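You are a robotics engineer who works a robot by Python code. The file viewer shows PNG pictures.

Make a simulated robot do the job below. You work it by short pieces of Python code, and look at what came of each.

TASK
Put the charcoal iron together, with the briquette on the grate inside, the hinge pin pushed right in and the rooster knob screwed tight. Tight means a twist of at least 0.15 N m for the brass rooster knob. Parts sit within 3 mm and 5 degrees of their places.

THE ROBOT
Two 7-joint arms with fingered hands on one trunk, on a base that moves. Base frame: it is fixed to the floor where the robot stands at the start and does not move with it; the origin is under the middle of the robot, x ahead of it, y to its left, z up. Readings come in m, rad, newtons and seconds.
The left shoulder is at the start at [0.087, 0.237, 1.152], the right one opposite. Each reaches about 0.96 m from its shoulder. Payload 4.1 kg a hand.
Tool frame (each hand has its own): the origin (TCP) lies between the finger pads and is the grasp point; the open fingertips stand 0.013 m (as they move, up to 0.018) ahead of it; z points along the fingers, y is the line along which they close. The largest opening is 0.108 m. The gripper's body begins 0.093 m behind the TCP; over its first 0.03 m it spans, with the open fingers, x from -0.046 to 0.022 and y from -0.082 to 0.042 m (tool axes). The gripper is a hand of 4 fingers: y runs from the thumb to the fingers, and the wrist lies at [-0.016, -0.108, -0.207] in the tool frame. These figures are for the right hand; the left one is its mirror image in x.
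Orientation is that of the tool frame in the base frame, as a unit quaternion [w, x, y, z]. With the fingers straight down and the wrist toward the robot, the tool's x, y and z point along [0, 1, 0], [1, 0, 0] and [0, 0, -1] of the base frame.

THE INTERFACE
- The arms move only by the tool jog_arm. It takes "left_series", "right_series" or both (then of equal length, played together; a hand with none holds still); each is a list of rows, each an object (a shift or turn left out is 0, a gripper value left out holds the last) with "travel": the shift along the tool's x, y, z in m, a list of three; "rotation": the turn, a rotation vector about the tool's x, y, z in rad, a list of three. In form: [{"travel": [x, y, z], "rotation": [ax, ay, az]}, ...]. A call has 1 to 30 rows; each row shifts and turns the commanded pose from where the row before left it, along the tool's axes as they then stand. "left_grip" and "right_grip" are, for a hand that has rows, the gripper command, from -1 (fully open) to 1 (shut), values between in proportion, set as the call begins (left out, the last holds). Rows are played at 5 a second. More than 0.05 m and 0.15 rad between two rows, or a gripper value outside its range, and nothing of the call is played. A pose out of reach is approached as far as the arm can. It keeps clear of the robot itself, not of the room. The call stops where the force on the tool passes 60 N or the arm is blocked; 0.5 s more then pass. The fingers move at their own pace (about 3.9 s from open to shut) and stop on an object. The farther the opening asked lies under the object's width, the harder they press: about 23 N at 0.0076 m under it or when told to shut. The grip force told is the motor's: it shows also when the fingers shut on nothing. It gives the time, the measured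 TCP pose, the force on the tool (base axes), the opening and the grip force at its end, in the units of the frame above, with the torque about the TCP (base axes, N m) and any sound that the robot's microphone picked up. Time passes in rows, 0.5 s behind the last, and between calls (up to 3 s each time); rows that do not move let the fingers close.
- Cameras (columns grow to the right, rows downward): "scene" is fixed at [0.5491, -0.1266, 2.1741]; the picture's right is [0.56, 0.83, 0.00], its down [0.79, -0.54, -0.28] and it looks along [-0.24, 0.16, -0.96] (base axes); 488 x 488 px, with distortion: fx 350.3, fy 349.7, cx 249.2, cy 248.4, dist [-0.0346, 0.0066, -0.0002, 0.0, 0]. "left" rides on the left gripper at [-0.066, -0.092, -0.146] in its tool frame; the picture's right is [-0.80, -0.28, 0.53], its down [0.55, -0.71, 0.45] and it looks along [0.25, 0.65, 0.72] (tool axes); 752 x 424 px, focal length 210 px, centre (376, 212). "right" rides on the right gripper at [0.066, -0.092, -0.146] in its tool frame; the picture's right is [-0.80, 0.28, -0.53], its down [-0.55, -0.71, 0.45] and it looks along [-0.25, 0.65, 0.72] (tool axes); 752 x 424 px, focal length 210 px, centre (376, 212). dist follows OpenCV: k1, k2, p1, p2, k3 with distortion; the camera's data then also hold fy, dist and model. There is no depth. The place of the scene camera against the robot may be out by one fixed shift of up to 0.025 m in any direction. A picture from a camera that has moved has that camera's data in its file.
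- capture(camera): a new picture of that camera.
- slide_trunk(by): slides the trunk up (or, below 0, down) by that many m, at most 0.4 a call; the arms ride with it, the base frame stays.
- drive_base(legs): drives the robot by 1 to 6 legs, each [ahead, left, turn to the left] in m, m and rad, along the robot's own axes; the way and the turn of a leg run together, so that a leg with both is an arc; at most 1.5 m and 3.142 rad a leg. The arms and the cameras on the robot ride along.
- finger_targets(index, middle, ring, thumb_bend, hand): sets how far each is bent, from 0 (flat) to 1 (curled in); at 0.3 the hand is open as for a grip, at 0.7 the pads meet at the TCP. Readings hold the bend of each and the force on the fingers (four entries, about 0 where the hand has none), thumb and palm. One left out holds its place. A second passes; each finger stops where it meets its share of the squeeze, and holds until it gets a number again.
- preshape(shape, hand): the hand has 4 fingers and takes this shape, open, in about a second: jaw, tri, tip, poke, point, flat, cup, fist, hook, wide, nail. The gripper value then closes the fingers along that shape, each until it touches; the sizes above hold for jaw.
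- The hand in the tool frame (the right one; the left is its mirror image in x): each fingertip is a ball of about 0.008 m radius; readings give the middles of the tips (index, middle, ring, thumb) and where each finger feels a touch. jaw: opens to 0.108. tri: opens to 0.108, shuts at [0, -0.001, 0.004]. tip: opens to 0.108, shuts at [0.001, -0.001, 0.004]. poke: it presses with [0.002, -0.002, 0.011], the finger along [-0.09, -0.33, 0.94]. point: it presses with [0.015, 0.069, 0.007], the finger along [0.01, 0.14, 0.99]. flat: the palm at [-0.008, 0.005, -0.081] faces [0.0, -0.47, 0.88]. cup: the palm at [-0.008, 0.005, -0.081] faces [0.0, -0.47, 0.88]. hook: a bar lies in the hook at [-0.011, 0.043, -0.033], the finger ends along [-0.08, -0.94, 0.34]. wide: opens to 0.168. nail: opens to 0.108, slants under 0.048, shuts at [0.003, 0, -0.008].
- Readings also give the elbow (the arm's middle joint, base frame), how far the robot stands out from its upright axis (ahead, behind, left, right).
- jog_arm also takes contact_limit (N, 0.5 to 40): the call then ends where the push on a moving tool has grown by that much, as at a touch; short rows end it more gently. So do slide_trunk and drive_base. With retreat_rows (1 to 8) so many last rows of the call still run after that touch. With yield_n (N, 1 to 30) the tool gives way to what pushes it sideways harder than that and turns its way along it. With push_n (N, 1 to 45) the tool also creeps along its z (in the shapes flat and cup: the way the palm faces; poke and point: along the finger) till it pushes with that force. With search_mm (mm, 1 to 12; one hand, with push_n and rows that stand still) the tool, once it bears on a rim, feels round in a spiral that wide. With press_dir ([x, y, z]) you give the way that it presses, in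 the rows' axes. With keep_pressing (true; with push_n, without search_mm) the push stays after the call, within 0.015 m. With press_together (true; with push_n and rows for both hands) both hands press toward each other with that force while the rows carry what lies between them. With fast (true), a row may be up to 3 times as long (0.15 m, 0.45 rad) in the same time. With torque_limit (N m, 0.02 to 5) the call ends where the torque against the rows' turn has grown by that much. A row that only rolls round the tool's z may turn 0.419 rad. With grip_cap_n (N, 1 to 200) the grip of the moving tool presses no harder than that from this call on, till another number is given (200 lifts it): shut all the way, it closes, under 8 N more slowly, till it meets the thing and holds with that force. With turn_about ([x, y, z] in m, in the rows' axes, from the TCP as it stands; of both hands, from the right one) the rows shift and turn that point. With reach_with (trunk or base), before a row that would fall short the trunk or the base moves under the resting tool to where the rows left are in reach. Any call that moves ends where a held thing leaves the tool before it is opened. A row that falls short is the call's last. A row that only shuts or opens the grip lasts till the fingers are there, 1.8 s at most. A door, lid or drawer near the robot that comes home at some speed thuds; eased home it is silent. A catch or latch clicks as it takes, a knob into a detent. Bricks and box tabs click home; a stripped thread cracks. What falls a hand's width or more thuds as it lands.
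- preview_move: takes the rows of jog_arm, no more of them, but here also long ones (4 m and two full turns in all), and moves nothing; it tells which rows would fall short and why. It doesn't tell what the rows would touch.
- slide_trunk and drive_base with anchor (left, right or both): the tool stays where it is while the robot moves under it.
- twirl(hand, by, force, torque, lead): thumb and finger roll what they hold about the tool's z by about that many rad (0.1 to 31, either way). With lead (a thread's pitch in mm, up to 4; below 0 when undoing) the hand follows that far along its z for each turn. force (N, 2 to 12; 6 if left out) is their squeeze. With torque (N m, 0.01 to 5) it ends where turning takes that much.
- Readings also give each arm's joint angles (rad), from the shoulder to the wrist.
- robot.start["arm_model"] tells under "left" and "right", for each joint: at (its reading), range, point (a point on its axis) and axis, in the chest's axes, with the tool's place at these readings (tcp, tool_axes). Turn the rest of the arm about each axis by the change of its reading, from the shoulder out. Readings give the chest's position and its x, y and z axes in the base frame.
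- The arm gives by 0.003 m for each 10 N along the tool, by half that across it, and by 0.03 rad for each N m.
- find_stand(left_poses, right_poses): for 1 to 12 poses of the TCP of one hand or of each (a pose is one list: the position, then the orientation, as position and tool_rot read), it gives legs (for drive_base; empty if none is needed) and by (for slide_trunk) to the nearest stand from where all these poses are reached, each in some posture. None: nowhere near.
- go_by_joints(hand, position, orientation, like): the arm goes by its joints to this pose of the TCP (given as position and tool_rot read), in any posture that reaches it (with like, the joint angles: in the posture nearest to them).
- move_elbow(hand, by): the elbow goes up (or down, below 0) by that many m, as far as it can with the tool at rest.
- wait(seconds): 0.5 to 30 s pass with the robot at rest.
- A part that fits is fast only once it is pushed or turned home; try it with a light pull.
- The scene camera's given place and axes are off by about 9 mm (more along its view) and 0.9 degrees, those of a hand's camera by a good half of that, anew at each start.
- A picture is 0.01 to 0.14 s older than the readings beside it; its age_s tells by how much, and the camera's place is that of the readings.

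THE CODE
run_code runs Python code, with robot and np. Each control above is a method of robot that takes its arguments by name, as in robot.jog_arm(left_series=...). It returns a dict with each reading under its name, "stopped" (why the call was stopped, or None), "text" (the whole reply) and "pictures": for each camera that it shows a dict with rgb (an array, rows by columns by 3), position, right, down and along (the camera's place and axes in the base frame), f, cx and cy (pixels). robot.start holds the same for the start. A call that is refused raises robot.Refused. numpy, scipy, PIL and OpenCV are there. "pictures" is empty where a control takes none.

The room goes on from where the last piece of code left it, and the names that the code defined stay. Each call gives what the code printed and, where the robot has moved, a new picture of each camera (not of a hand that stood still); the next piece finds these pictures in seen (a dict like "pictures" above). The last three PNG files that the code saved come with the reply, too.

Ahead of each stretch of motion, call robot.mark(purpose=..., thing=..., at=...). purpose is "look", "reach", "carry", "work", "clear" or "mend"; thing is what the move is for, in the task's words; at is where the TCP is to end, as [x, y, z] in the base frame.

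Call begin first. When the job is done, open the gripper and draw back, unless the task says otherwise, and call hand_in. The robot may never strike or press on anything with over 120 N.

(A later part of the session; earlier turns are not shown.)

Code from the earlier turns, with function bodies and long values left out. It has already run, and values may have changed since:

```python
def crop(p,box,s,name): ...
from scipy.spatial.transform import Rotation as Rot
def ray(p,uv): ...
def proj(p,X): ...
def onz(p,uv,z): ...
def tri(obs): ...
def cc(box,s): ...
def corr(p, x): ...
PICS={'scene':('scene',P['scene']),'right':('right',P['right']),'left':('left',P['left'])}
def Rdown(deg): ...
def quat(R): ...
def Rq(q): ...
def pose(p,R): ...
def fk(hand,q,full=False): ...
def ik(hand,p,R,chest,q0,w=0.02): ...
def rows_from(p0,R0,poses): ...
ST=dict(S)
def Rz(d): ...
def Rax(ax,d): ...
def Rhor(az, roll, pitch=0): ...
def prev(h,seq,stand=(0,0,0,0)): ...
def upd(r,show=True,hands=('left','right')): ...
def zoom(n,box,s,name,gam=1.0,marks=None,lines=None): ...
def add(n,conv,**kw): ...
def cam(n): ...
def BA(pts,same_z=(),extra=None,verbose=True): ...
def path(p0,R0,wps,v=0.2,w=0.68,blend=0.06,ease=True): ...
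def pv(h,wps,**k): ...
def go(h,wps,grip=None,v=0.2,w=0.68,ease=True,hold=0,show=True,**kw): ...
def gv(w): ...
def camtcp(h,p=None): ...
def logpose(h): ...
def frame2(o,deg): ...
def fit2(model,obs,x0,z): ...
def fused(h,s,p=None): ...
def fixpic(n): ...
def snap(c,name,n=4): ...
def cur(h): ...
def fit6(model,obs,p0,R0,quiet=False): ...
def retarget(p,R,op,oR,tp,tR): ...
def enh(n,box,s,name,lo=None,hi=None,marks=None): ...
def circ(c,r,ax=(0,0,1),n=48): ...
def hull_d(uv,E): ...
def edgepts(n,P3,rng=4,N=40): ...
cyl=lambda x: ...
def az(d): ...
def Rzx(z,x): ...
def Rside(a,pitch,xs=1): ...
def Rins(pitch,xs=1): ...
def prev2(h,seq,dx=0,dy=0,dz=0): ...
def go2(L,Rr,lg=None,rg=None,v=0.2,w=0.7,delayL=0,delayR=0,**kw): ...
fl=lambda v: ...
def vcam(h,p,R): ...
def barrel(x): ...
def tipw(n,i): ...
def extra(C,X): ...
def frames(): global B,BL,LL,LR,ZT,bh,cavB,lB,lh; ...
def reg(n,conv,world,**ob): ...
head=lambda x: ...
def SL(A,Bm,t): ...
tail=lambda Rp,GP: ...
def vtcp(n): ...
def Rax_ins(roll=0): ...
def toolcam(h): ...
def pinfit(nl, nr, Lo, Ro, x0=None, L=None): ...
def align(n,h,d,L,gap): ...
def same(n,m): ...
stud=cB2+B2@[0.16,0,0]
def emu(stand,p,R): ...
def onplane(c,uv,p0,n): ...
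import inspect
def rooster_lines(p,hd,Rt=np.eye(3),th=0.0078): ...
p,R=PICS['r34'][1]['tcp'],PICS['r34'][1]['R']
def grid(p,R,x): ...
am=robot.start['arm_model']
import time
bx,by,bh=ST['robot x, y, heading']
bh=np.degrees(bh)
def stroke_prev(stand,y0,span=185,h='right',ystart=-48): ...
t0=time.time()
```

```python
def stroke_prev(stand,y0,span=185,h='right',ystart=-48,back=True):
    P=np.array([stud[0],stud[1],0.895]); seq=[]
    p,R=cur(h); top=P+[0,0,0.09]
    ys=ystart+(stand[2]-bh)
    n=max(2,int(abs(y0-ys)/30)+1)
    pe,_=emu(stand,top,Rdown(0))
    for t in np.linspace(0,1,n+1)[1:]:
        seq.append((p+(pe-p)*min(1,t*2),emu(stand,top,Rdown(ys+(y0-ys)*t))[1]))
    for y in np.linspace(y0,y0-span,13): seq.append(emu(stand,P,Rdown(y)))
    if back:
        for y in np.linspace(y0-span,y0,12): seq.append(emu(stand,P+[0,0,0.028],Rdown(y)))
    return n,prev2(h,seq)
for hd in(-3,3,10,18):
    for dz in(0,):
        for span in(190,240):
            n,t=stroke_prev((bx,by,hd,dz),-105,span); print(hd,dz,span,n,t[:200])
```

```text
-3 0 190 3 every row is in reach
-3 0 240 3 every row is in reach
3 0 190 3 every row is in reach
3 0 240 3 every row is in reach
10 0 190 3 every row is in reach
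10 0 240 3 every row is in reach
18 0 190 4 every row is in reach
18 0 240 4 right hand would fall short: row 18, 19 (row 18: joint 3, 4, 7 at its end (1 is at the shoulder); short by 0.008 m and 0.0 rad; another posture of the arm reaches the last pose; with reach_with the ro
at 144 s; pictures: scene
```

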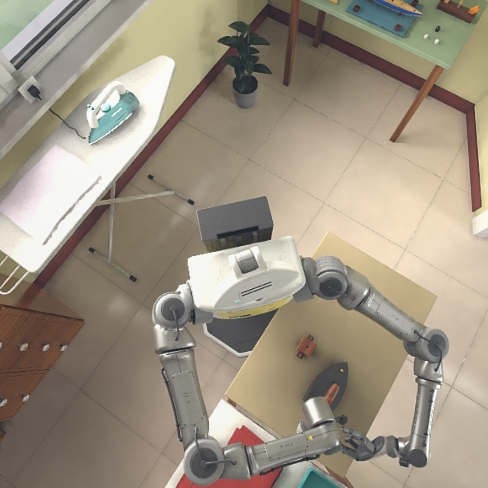

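```python
b0=np.array([bx,by,0]); T=b0+Rz(-25)@(np.array([stud[0],stud[1],0.988])-b0); print(T)
p,R=cur('right')
wps=[((p+T)/2+[0,0,0.012],Rdown(-90)),(T,Rdown(-135))]
if pv('right',wps):
    r=go('right',wps,v=0.15,w=0.66)
    print(ST['right_touch'],ST['right_elbow'],ST['right_joint angles'])
    if not r['stopped'] and ST['right_grip_width']>0.004 and np.linalg.norm(cur('right')[0]-T)<0.005:
        r=upd(robot.drive_base(legs=[[0,0,0.436]]))
        print(ST['robot x, y, heading'])
snap('left','l45'); snap('right','r35'); snap('scene','s9')
print(cur('right'))
```

```text
[ 0.7737 -0.0966  0.988 ]
14 rows: every row is in reach
t 147.1 stopped: None
  right [0.7741, -0.0964, 0.9888] [-0.001, 0.923, -0.384, 0.001] F [-0.3, -0.1, -0.7] T [-0.01, 0.01, -0.01] w 0.005 g 13.8 [6.4, 5.8, 0.0, 0.0, 12.2, 0.0]
   right_touch : [[0.0099, 0.0045, 0.0035], [-0.0101, 0.0033, 0.0049], None, [0.0008, -0.0042, 0.0033]]
   right joints allow a turn about the tool's z of : [4.014, -3.316]
[[0.0099, 0.0045, 0.0035], [-0.0101, 0.0033, 0.0049], None, [0.0008, -0.0042, 0.0033]] [0.6733, -0.2807, 1.3128] [2.025, 0.232, -1.794, 1.342, -0.908, 1.792, 0.133]
t 149.4 stopped: None
  left [0.8849, 0.2305, 0.8842] [-0.07, -0.539, -0.468, 0.697] F [-0.2, 0.3, -0.2] T [-0.03, 0.0, -0.01] w 0.0251 g 0.1 [0.0, 0.0, 0.0, 0.1, 0.0, 0.0]
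  right [0.7725, 0.1044, 0.9886] [-0.001, 0.985, -0.175, -0.001] F [-0.3, -0.4, -0.4] T [0.03, 0.05, 0.02] w 0.0041 g 13.9 [6.2, 6.2, 0.0, 0.1, 12.5, 0.0]
   right_touch : [[0.0097, 0.0031, 0.0038], [-0.0108, 0.003, 0.0048], None, [0.0001, -0.003, 0.0025]]
[0.3183, -0.0023, 0.049]
(array([0.7723, 0.1037, 0.9883]), array([[ 0.9388, -0.3445, -0.0016],
       [-0.3445, -0.9388,  0.0023],
       [-0.0023, -0.0016, -1.    ]]))
at 149 s; pictures: scene, right, left
```

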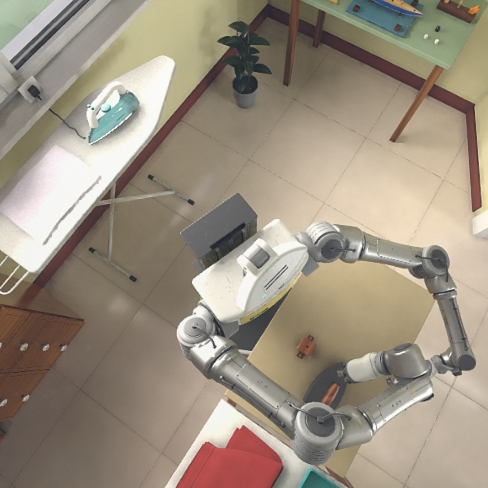

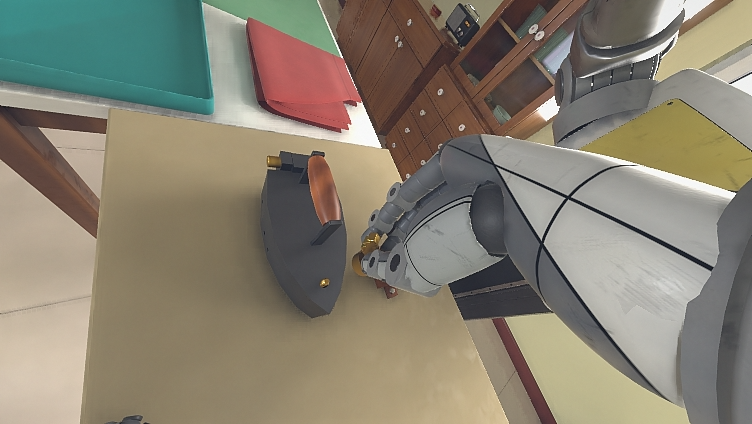

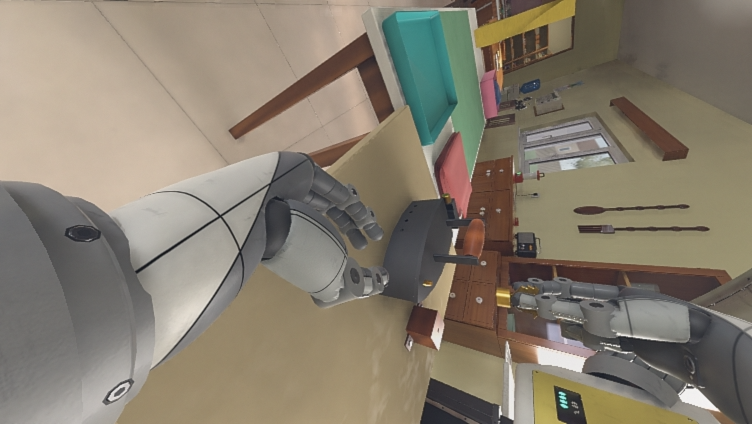

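```python
def studlines(s): return [circ([s[0],s[1],0.866],0.004),circ([s[0],s[1],0.8767],0.004)]
def knob_pose(p,R,kb,tx,ty=0,kyaw=-4):
    # rooster local frame (x beak, z up) in tool frame
    M=np.c_[[-1,0,0],[0,1,0],[0,0,-1]].astype(float)
    Rt=Rot.from_rotvec(np.radians([tx,ty,0])).as_matrix()@M@Rz(kyaw)
    return p+R@kb,R@Rt
kb=np.array([-0.0005,-0.0017,0.0280]); tx=3.0
p,R=PICS['r35'][1]['tcp'],PICS['r35'][1]['R']
kp,kR=knob_pose(p,R,kb,tx); print(kR)
L=rooster_lines(kp,0,kR)+studlines(stud)
zoom('r35',(305,220,405,305),10,'a.png',gam=0.7,lines=L)
zoom('l45',(410,260,450,305),20,'b.png',gam=0.7,lines=L)
zoom('l45',(485,270,555,325),14,'c.png',gam=0.8,lines=L,marks=[tipw('r35',i) for i in (0,1,3)])
```

```text
[[-0.9125 -0.4087 -0.0164]
 [ 0.409  -0.9111 -0.0514]
 [ 0.0061 -0.0537  0.9985]]
at 149 s; pictures: a.png, b.png, c.png
```

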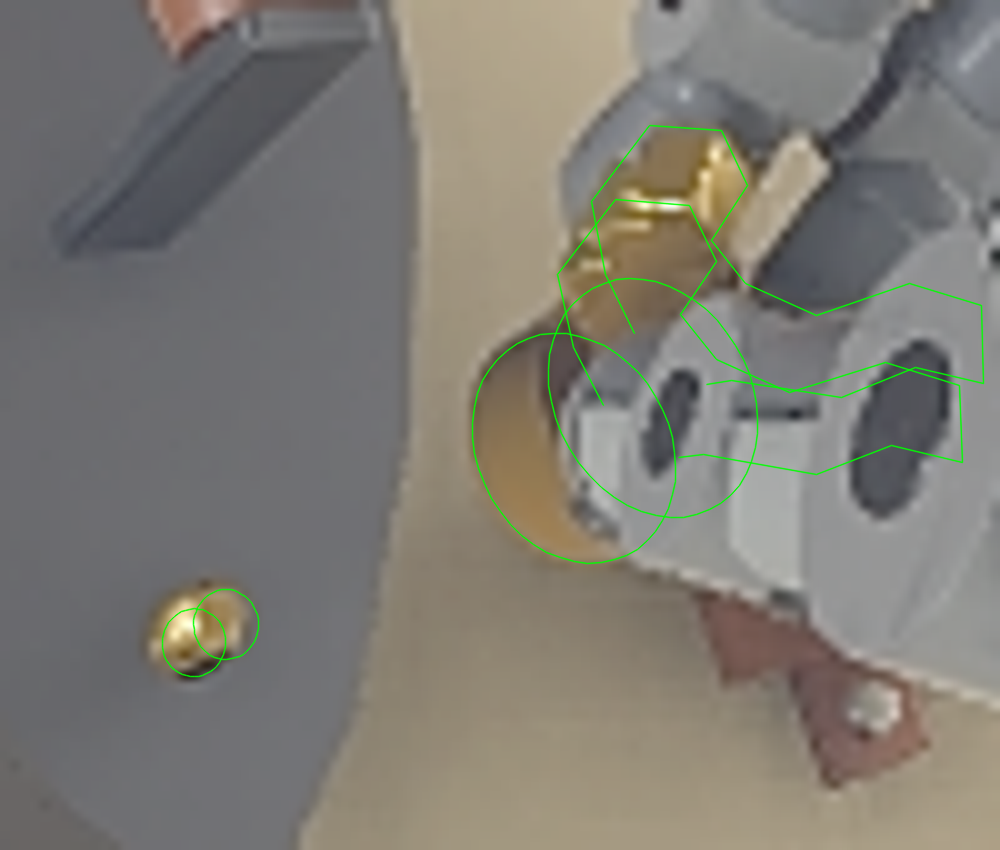

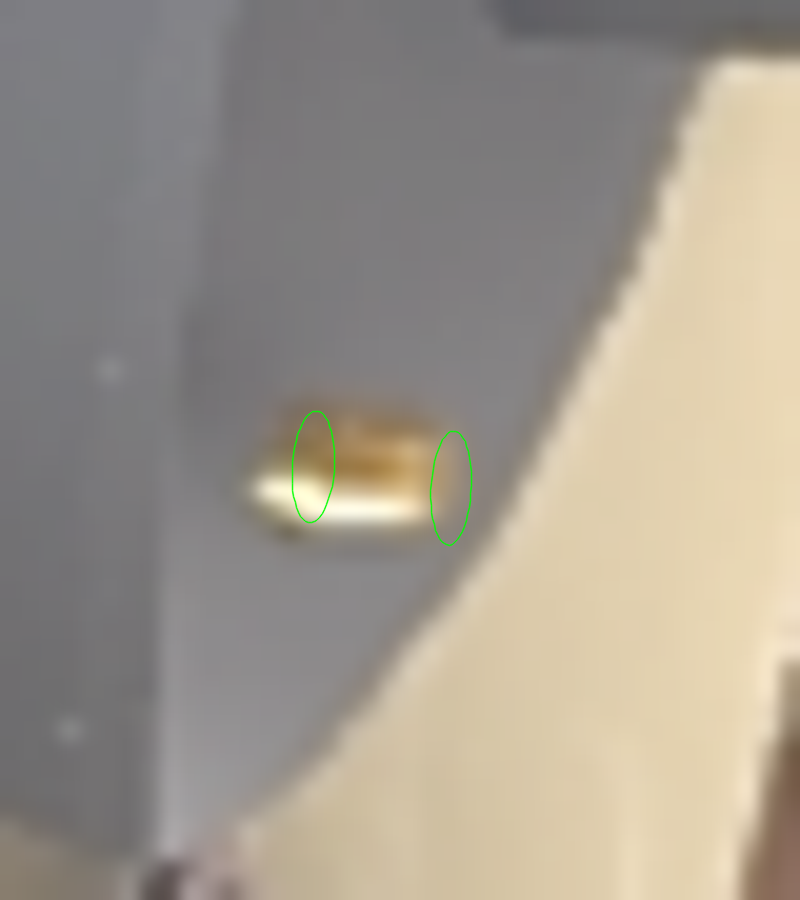

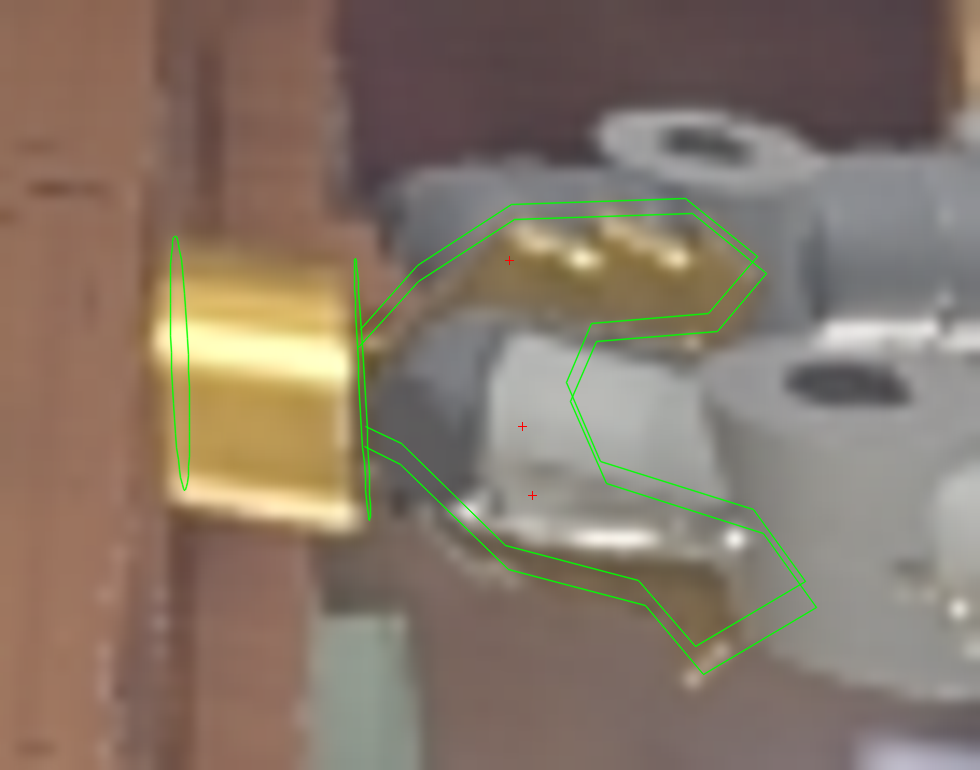

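```python
c_=cc((305,220),10)
s1=onz(cam('r35'),c_(220,618),0.8767); s2=onz(cam('r35'),c_(189,639),0.866); print(s1,s2)
SD=np.r_[(s1[:2]+s2[:2])/2,0]
Rt3=Rot.from_rotvec([np.radians(tx),0,0]).as_matrix()
def kpose(zf,yaw,S=None):
    S=SD if S is None else S
    R=Rdown(yaw)@Rt3.T
    return np.array([S[0],S[1],zf])-R@kb,R
P,Rk=kpose(0.8767+0.011,-110); print(P,knob_pose(P,Rk,kb,tx))
r=go('right',[(P,Rk)],v=0.12)
snap('left','l46'); snap('right','r36')
p,R=PICS['r36'][1]['tcp'],PICS['r36'][1]['R']
kp,kR=knob_pose(p,R,kb,tx); print(kp,kR)
L=rooster_lines(kp,0,kR)+studlines(SD)
zoom('r36',(335,225,405,290),14,'a.png',gam=0.7,lines=L)
zoom('l46',(415,255,485,315),14,'b.png',gam=0.7,lines=L)
zoom('l46',(415,225,535,325),9,'c.png',gam=0.7)
```

```text
[0.7742 0.1036 0.8767] [0.7741 0.1038 0.866 ]
[0.7745 0.1033 0.9158] (array([0.7741, 0.1037, 0.8877]), array([[-0.9135, -0.4067, -0.    ],
       [ 0.4067, -0.9135, -0.    ],
       [ 0.    , -0.    ,  1.    ]]))
t 151.1 stopped: None
  right [0.7732, 0.1028, 0.9176] [0.024, 0.985, -0.172, -0.004] F [0.2, -0.1, -0.6] T [0.01, 0.0, 0.02] w 0.0043 g 14.1 [5.9, 6.0, 0.1, 0.1, 12.0, 0.1]
   right_touch : [[0.0097, 0.0046, 0.0037], [-0.0099, 0.003, 0.0038], None, [0.0013, -0.004, 0.0018]]
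   right joints allow a turn about the tool's z of : [3.665, -2.967]
[0.7738 0.1029 0.8885] [[-0.9149 -0.4037 -0.0016]
 [ 0.4037 -0.9149 -0.0034]
 [-0.0001 -0.0037  1.    ]]
at 151 s; pictures: scene, right, a.png, b.png, c.png
```

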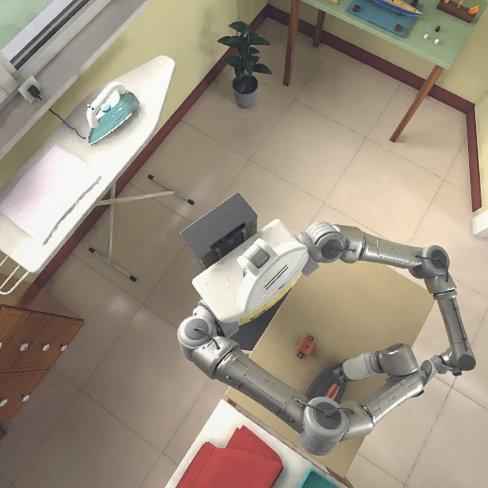

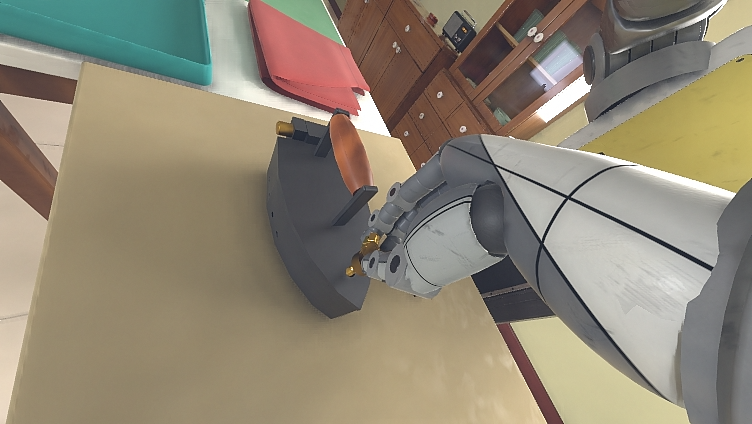

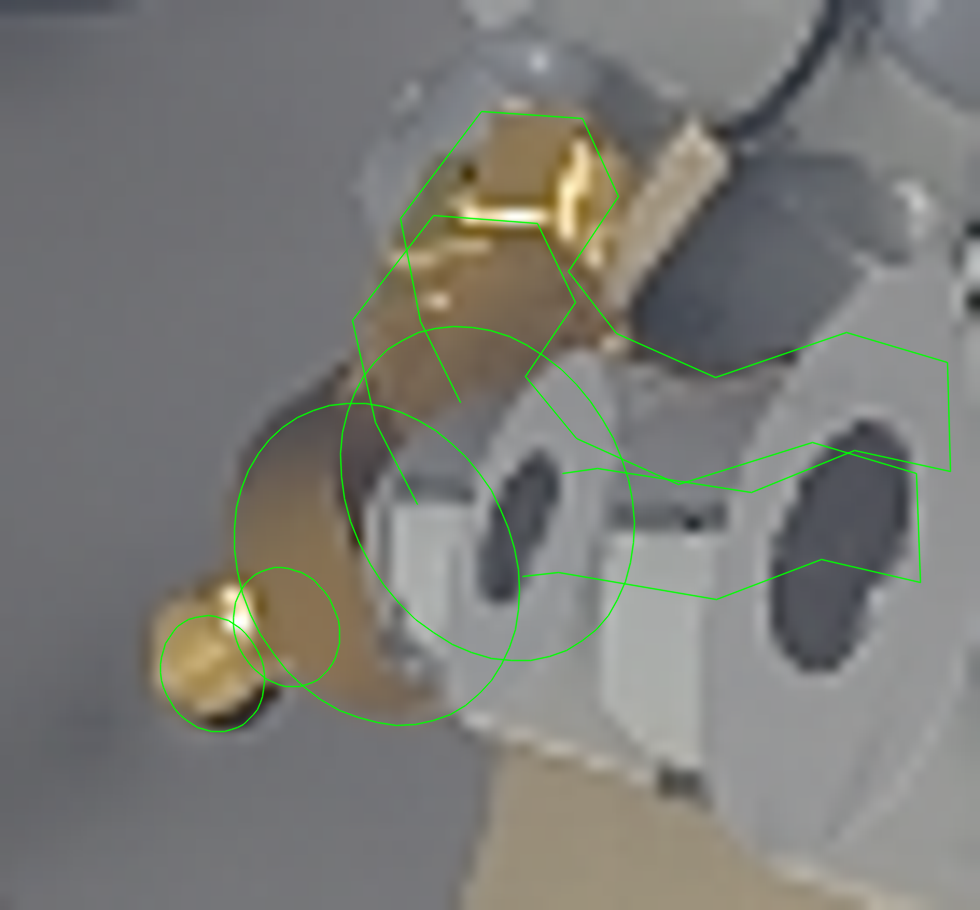

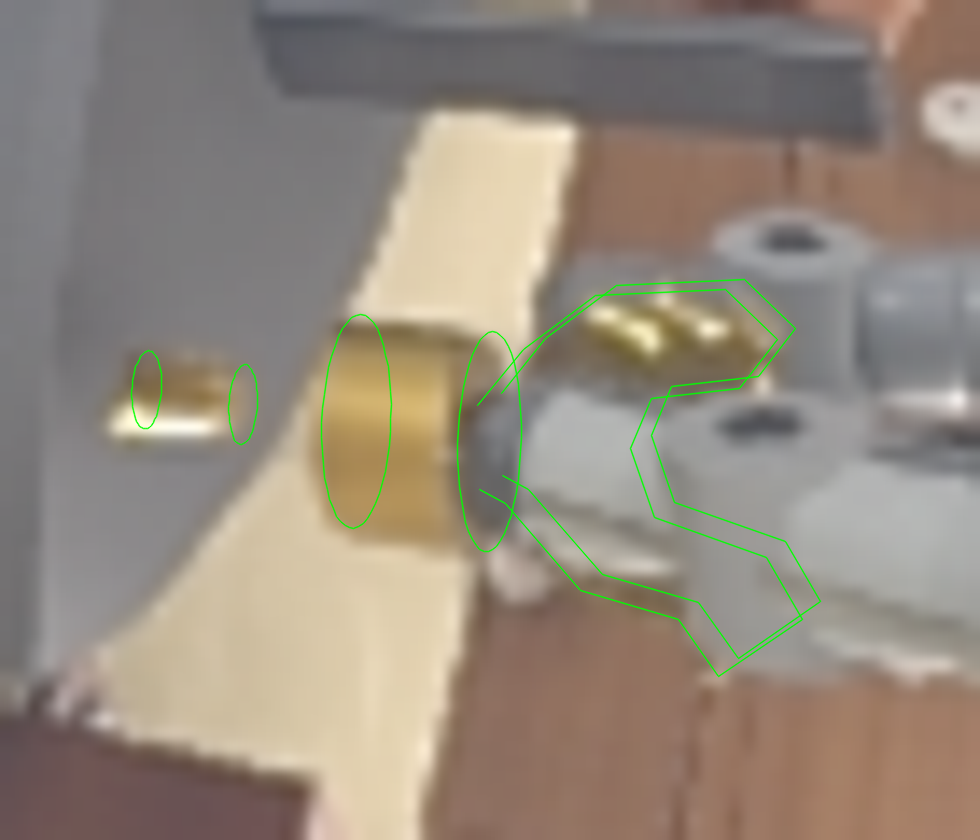

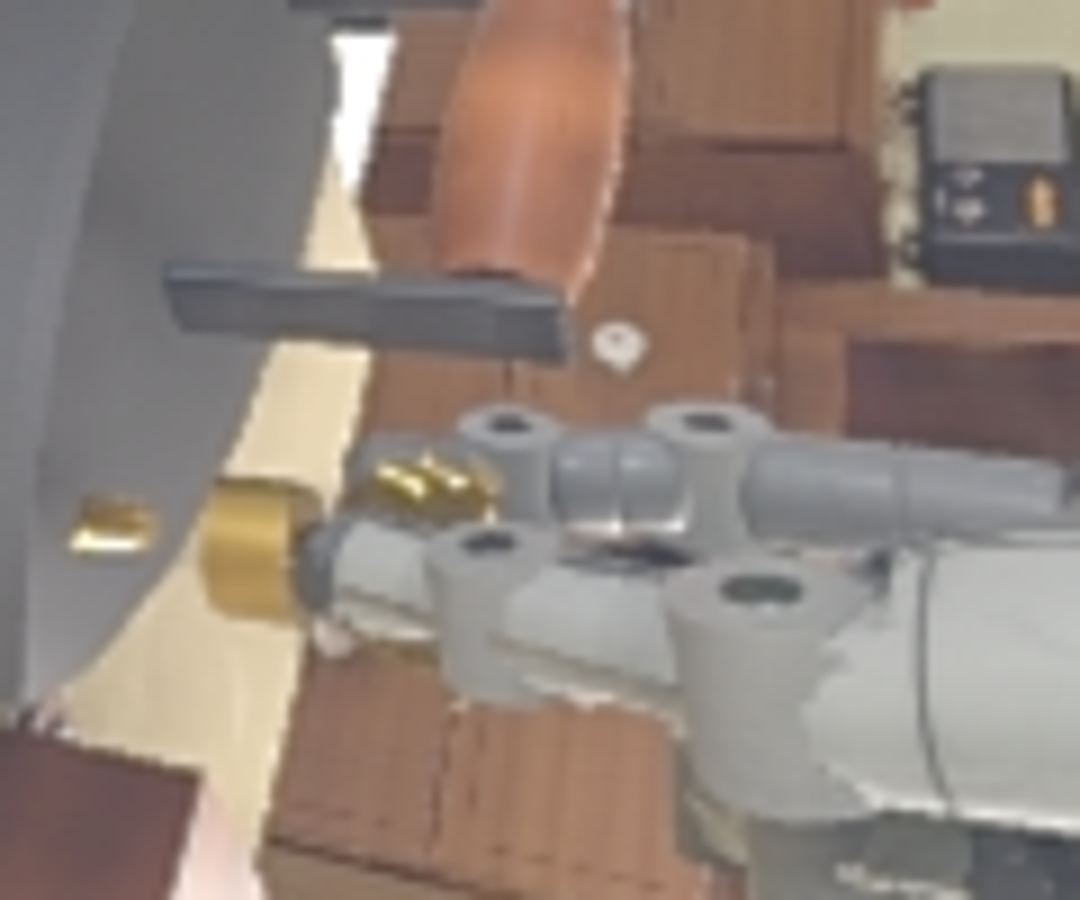

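```python
SD=np.array([kp[0]+0.0005,kp[1]+0.0001,0])
p,R=cur('right')
P,Rk=kpose(0.869,-110)
poses=[(np.r_[P[:2],z],Rk) for z in np.r_[p[2]-0.003,p[2]-0.007,np.arange(p[2]-0.009,P[2],-0.0015)]]
r=upd(robot.jog_arm(right_series=rows_from(p,R,poses),contact_limit=2.0),hands=('right',))
def look(i,tx_=None):
    snap('left',f'l{i+10}'); snap('right',f'r{i}')
    p,R=PICS[f'r{i}'][1]['tcp'],PICS[f'r{i}'][1]['R']
    kp,kR=knob_pose(p,R,kb,tx); print('knob',kp,'axis',kR[:,2],'tcp',p,'yaw',np.degrees(np.arctan2(R[1,1],R[0,1])).round(1))
    L=rooster_lines(kp,0,kR)+studlines(SD)
    zoom(f'r{i}',(335,225,405,290),14,'a.png',gam=0.7,lines=L)
    zoom(f'l{i+10}',(415,255,485,315),14,'b.png',gam=0.7,lines=L)
    zoom(f'l{i+10}',(405,230,525,330),9,'c.png',gam=0.7)
look(37)
```

```text
t 153.8 stopped: stopped in row 10 (right hand): the force on the tool changed by as much as was asked; the commanded pose now lies on the row's line, as far along as the tool got
  right [0.7754, 0.1018, 0.8971] [0.024, 0.985, -0.172, -0.004] F [-0.9, -2.5, -1.4] T [-0.01, 0.02, 0.01] w 0.0042 g 13.8 [6.3, 7.1, 0.0, 0.1, 10.9, 0.0]
   right_touch : [[0.0101, 0.0042, 0.004], [-0.0087, 0.0026, 0.0046], None, [0.0013, -0.0045, 0.0035]]
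   right joints allow a turn about the tool's z of : [3.665, -3.142]
   stopped in row 10 (right hand) : the force on the tool changed by as much as was asked; the commanded pose now lies on the row's line, as far along as the tool got
knob [0.775  0.1027 0.8685] axis [-0.0016 -0.0034  1.    ] tcp [0.7754 0.1022 0.8966] yaw -109.8
at 154 s; pictures: scene, right, a.png, b.png, c.png
```

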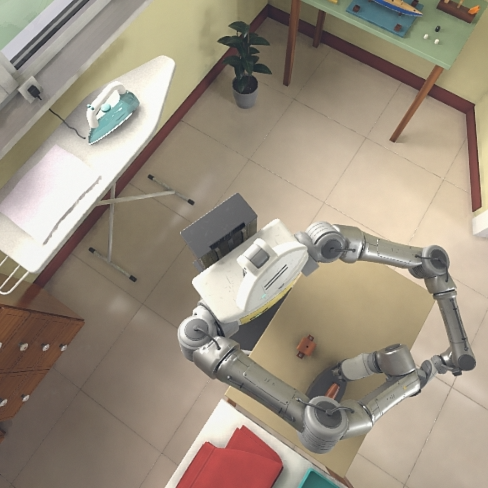

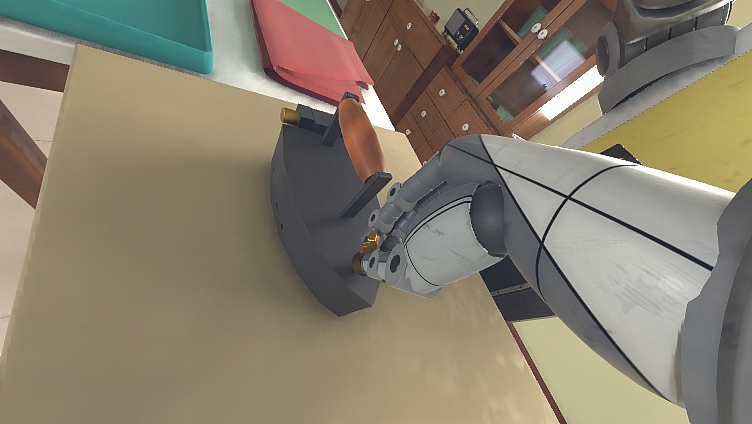

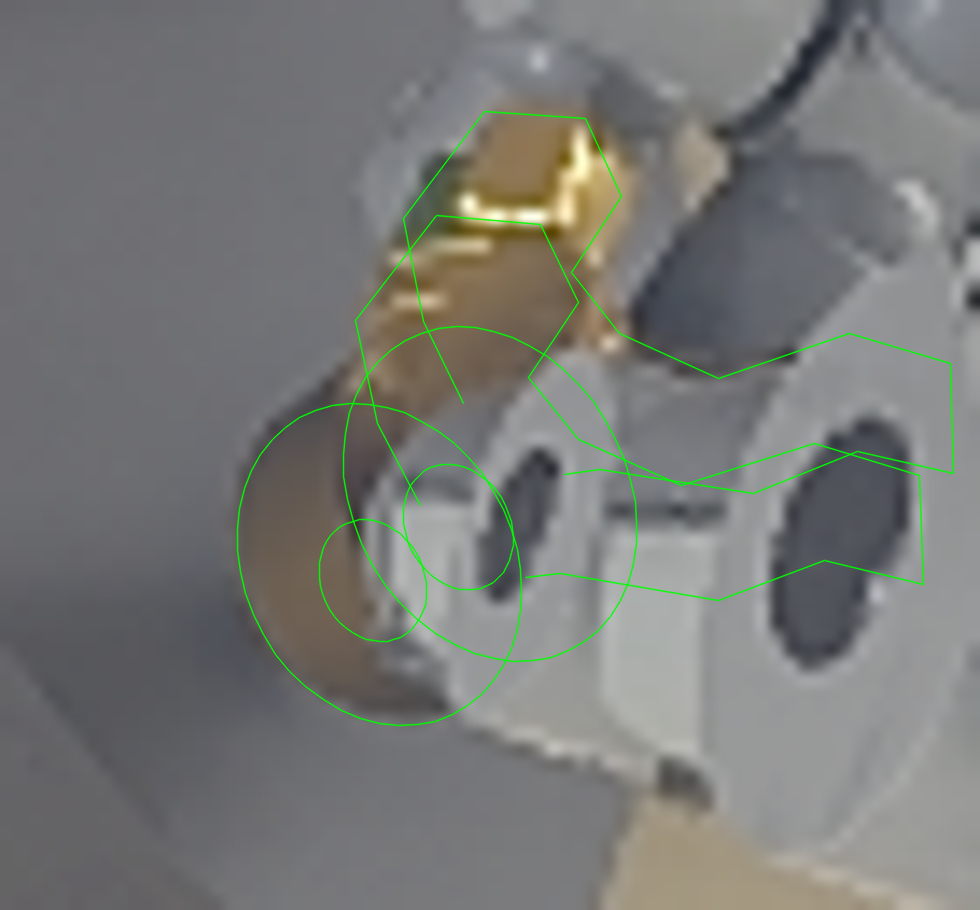

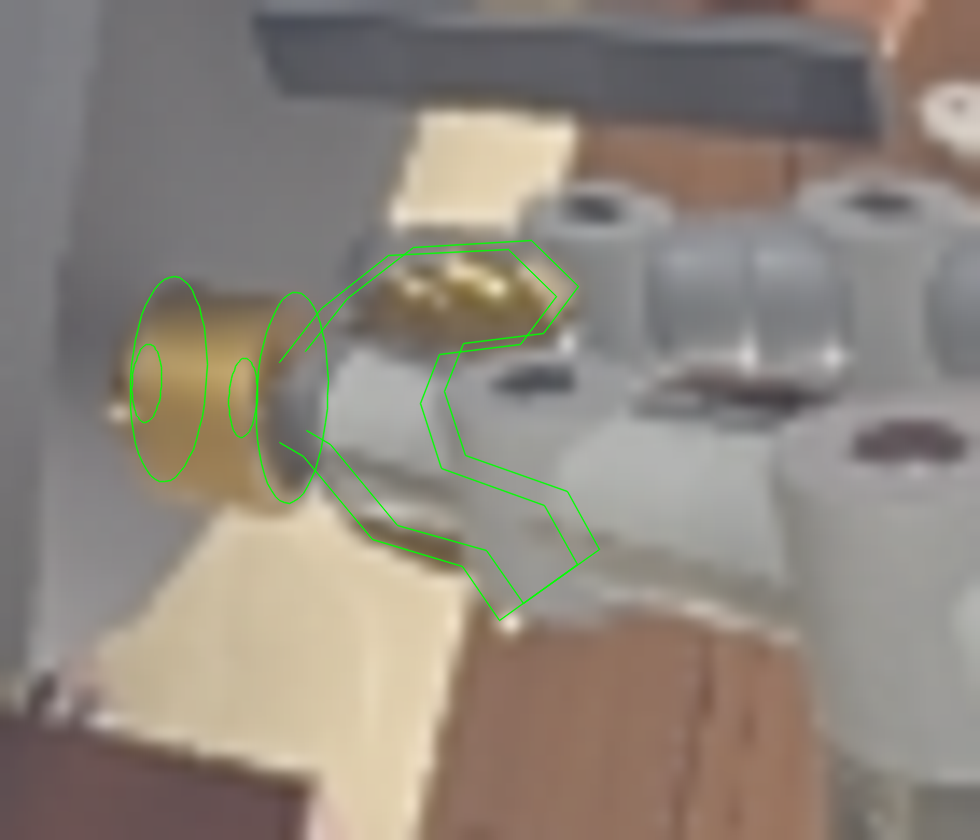

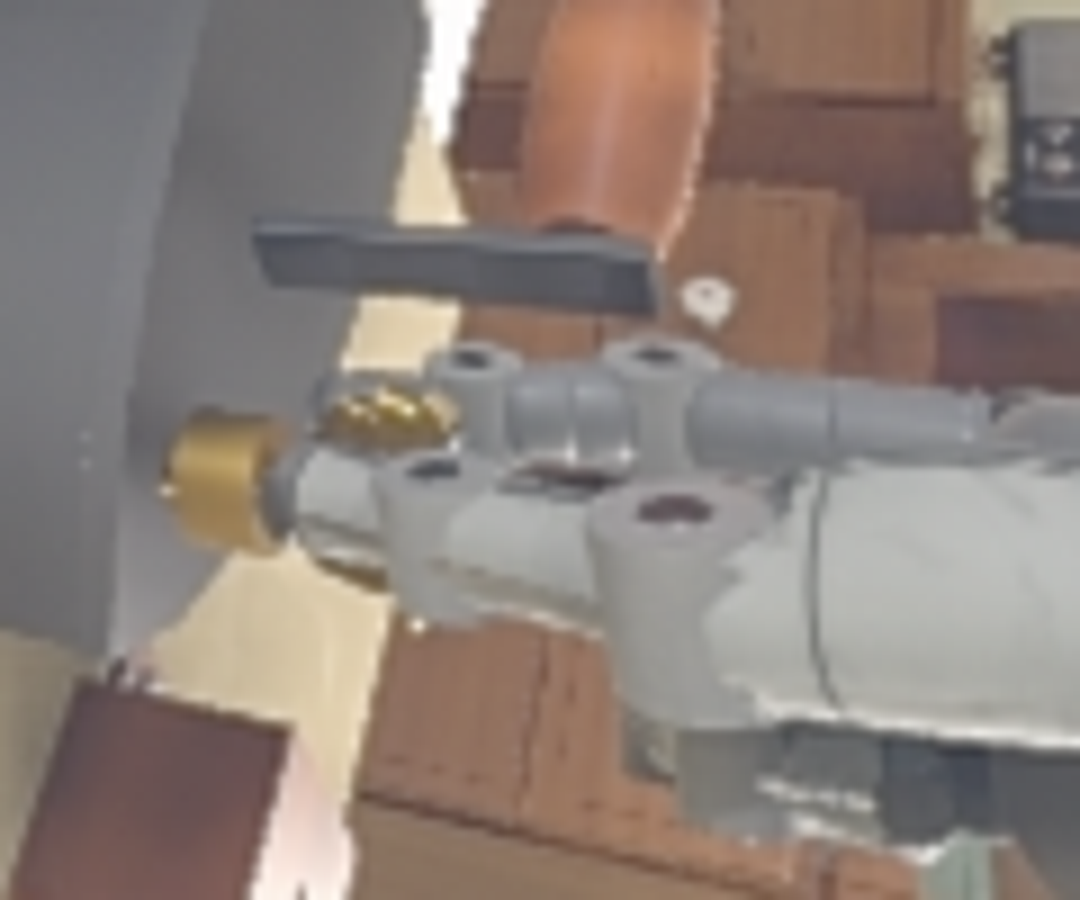

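```python
p,R=cur('right')
robot.mark(purpose='work',thing='rooster knob',at=fl(p))
ax=Rt3@np.array([0,0,1.]); kb=np.array([-0.0005,-0.0015,0.028])
st=np.r_[0.06,0.11,[0.145]*20,0.07]; st*=np.pi/st.sum(); print(st.max())
rows=[dict(rotation=[float(a) for a in ax*s]) for s in st]; rows[0]['travel']=[0,0.0004,0]
r=upd(robot.jog_arm(right_series=rows,turn_about=[float(a) for a in kb],push_n=2,torque_limit=0.1),hands=('right',))
print(r['text'][:600]); print(ST['right_elbow'],ST['right_joint angles'],ST['right_fingertips'])
look(38)
```

```text
0.14507354610526113
t 158.8 stopped: None
  right [0.7741, 0.1047, 0.8966] [0.005, 0.177, 0.984, 0.027] F [-4.4, 2.7, 1.0] T [-0.01, 0.0, 0.05] w 0.0035 g 14.4 [5.8, 7.2, 0.1, 0.0, 12.5, 0.0]
   right_touch : [[0.0101, 0.004, 0.0036], [-0.0086, 0.003, 0.0039], None, [0.0006, -0.0055, 0.0024]]
   right joints allow a turn about the tool's z of : [0.873, -6.283]
time_s: 158.8
left_position: [0.8845, 0.2305, 0.8845]
left_tool_rot: [-0.069, -0.54, -0.468, 0.696]
left_ft_force: [-0.3, 0.2, -0.2]
left_ft_torque: [-0.03, -0.01, -0.01]
left_grip_width: 0.0251
left_gripper_force: 0.1
left_shape: tri
left_bend: [0.61, 0.61, 0.95, 0.6]
left_finger forces: [0.1, 0.1, 0.1, 0.0, 0.0, 0.0]
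left_fingertips: [[-0.0105, 0.0193, 0.0052], [0.0091, 0.0197, 0.0042], [0.0264, -0.0074, -0.0606], [0.0007, -0.0208, 0.0033]]
left_joint angles: [0.876, 0.981, -0.899, 1.335, 2.496, -1.353, 0.485]
left_elbow: [0.6341, 0.5209, 1.0392]
right_position: [0.7741, 0.1047, 0.8966]
righ
[0.7586, -0.2342, 1.3565] [2.089, 0.562, -2.346, 2.129, -0.3, -0.316, 2.405] [[0.0094, 0.0095, 0.004], [-0.0092, 0.009, 0.0047], [-0.0269, -0.0048, -0.071], [0.001, -0.0104, 0.003]]
knob [0.7747 0.1034 0.8682] axis [-0.0012 -0.0023  1.    ] tcp [0.7743 0.1036 0.8962] yaw 69.6
at 159 s; pictures: scene, right, a.png, b.png, c.png
```

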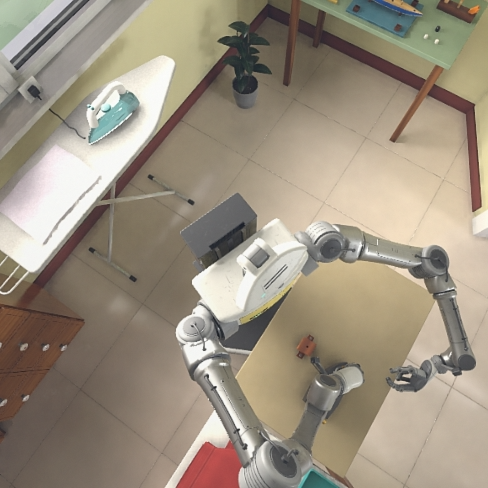

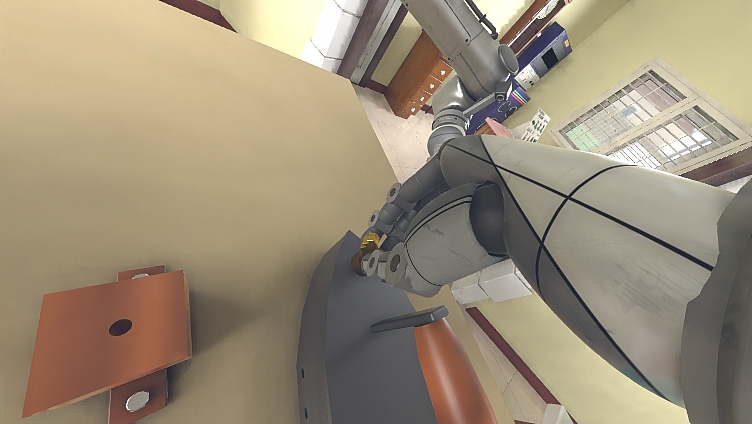

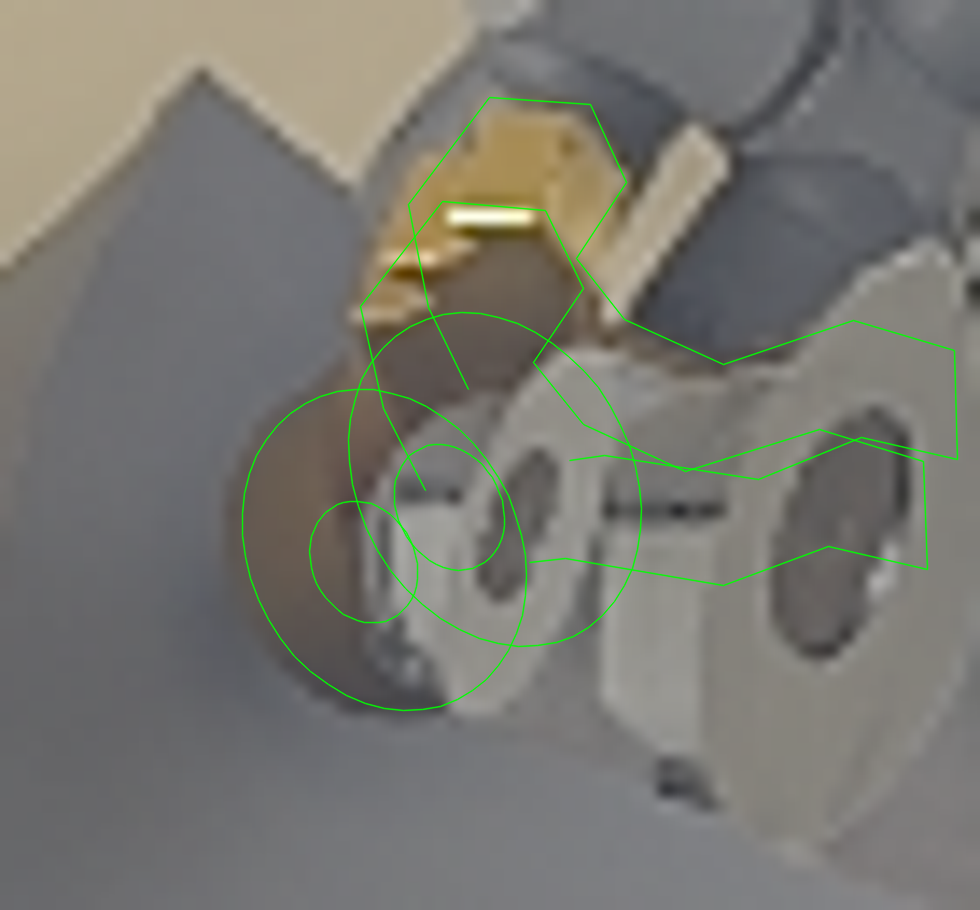

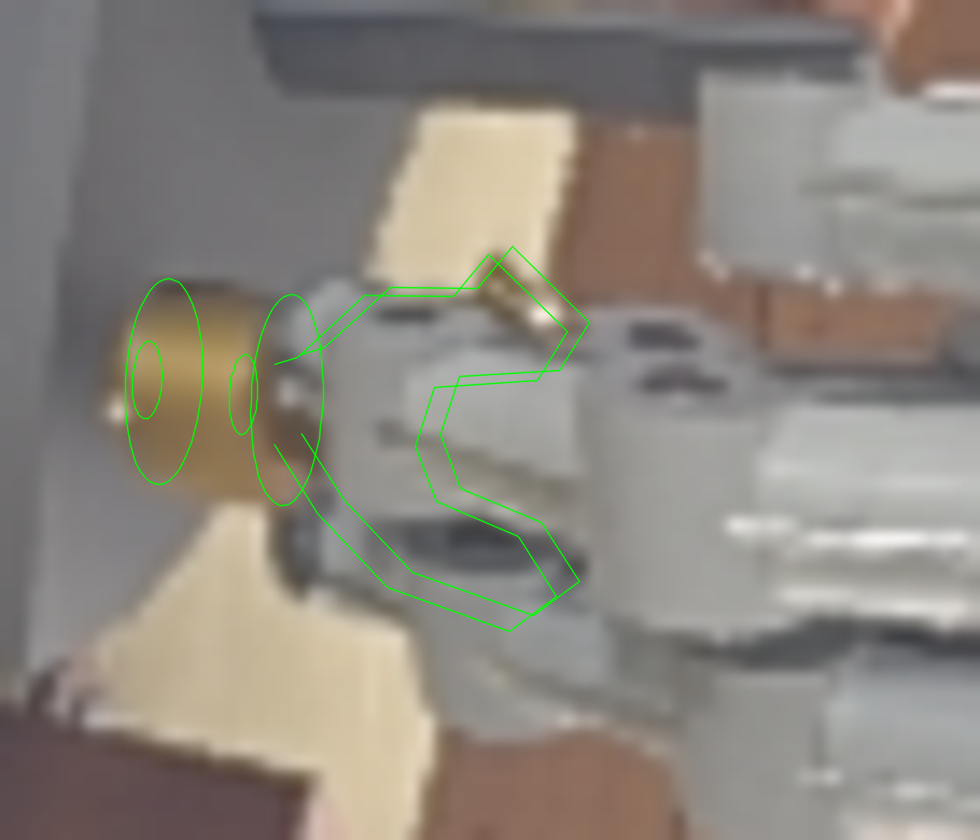

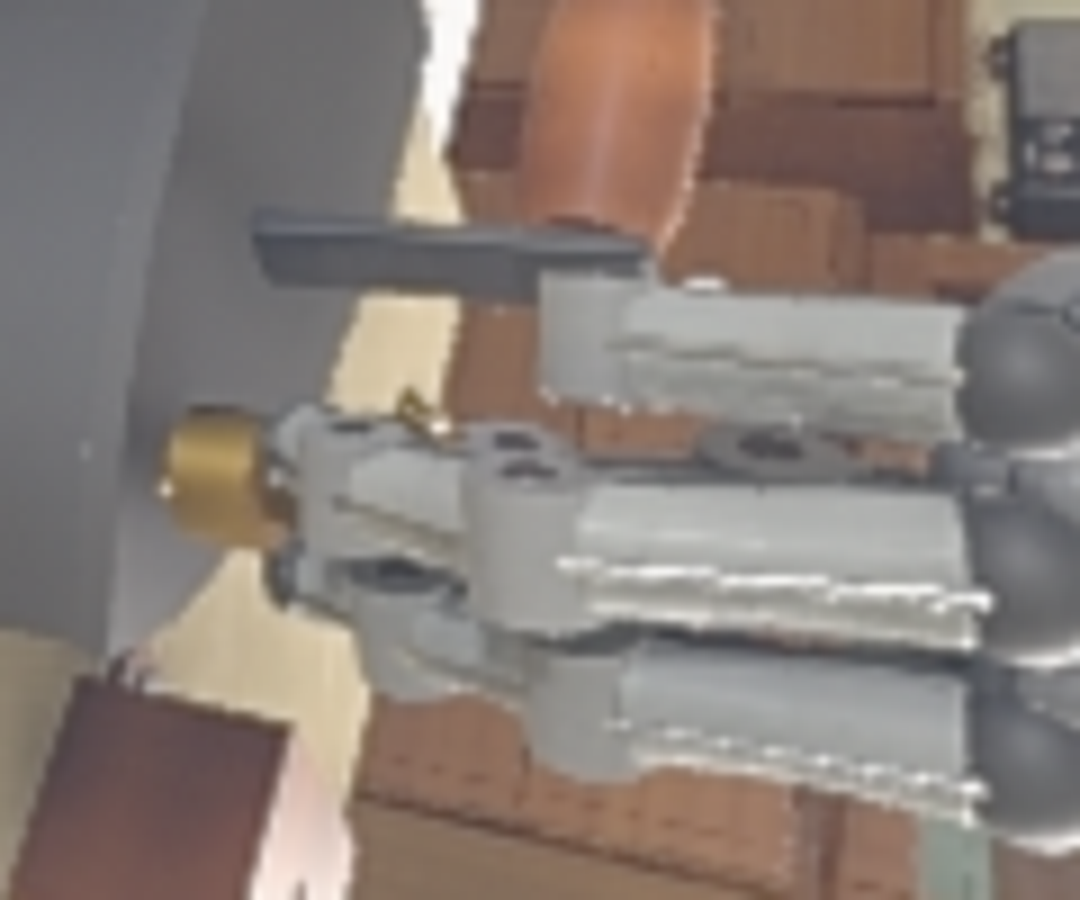

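```python
AX=np.array([0.7745,0.1026,0])
def cmdpose():
    p,R=cur('right'); F=np.array(ST['right_ft_force']); return p-F*np.array([.00015,.00015,.0003]),R
def back(zg,yaw0=None,dyaw=180):
    p,R=cmdpose(); y=np.degrees(np.arctan2(R[1,1],R[0,1])) if yaw0 is None else yaw0
    E=Rdown(y+dyaw); G=np.r_[AX[:2],zg]-E@np.array([0,-0.0004,0]); H=zg+0.034
    poses=[(p,R)]*2
    for t,dz in((0.2,0.25),(0.55,0.6),(0.9,0.88),(1,1)):
        q=p+(G-p)*t; q[2]=p[2]+(H-p[2])*dz; poses.append((q,SL(R,Rdown(y),t)))
    s=np.cumsum([8,16,22,22,22,22,22,22,16,8])/180*dyaw
    for i,a in enumerate(s): poses.append((np.r_[G[:2],H-(0.003 if i==len(s)-1 else 0)],Rdown(y+a)))
    for d in(0.024,0.015,0.008,0.003,0): poses.append((G+[0,0,d],E))
    return rows_from(p,R,poses),G
rows,G=back(0.8958)
print(robot.preview_move(right_series=rows)['text'].split('\n')[0],len(rows),G)
robot.mark(purpose='reach',thing='rooster knob',at=fl(G))
r=upd(robot.jog_arm(right_series=rows,right_grip=gv(0.018)),hands=('right',))
print(ST['right_elbow'],ST['right_joint angles'],ST['right_fingertips'])
def look2(i,zf,hd):
    snap('left',f'l{i+10}'); snap('right',f'r{i}')
    p,R=PICS[f'r{i}'][1]['tcp'],PICS[f'r{i}'][1]['R']; print('tcp',p,'z',R[:,2],'yaw',np.degrees(np.arctan2(R[1,1],R[0,1])).round(1))
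    L=rooster_lines(np.r_[AX[:2],zf],hd); m=[tipw(f'r{i}',k) for k in (0,1,3)]
    zoom(f'r{i}',(335,225,405,290),14,'a.png',gam=0.7,lines=L,marks=m)
    zoom(f'l{i+10}',(415,255,485,315),14,'b.png',gam=0.7,lines=L,marks=m)
    zoom(f'l{i+10}',(405,230,525,330),9,'c.png',gam=0.7)
look2(39,0.8682,70-90-2)
```

```text
every row is in reach 21 [0.7744 0.1022 0.8958]
t 164.8 stopped: None
  right [0.7734, 0.1028, 0.8964] [0.003, 0.984, -0.176, 0.001] F [-0.2, 0.4, -0.4] T [-0.01, -0.01, -0.02] w 0.0178 g 0.0 [0.0, 0.0, 0.0, 0.0, 0.0, 0.1]
   right joints allow a turn about the tool's z of : [3.84, -4.538]
[0.7753, -0.0919, 1.2499] [1.887, 0.152, -1.85, 1.309, -1.002, 1.698, 0.159] [[0.0092, 0.0177, 0.0043], [-0.0085, 0.0171, 0.0052], [-0.0266, -0.0087, -0.0592], [-0.0001, -0.0173, 0.0035]]
tcp [0.7741 0.1018 0.8958] z [ 0.0009 -0.0063 -1.    ] yaw -110.3
at 165 s; pictures: scene, right, a.png, b.png, c.png
```

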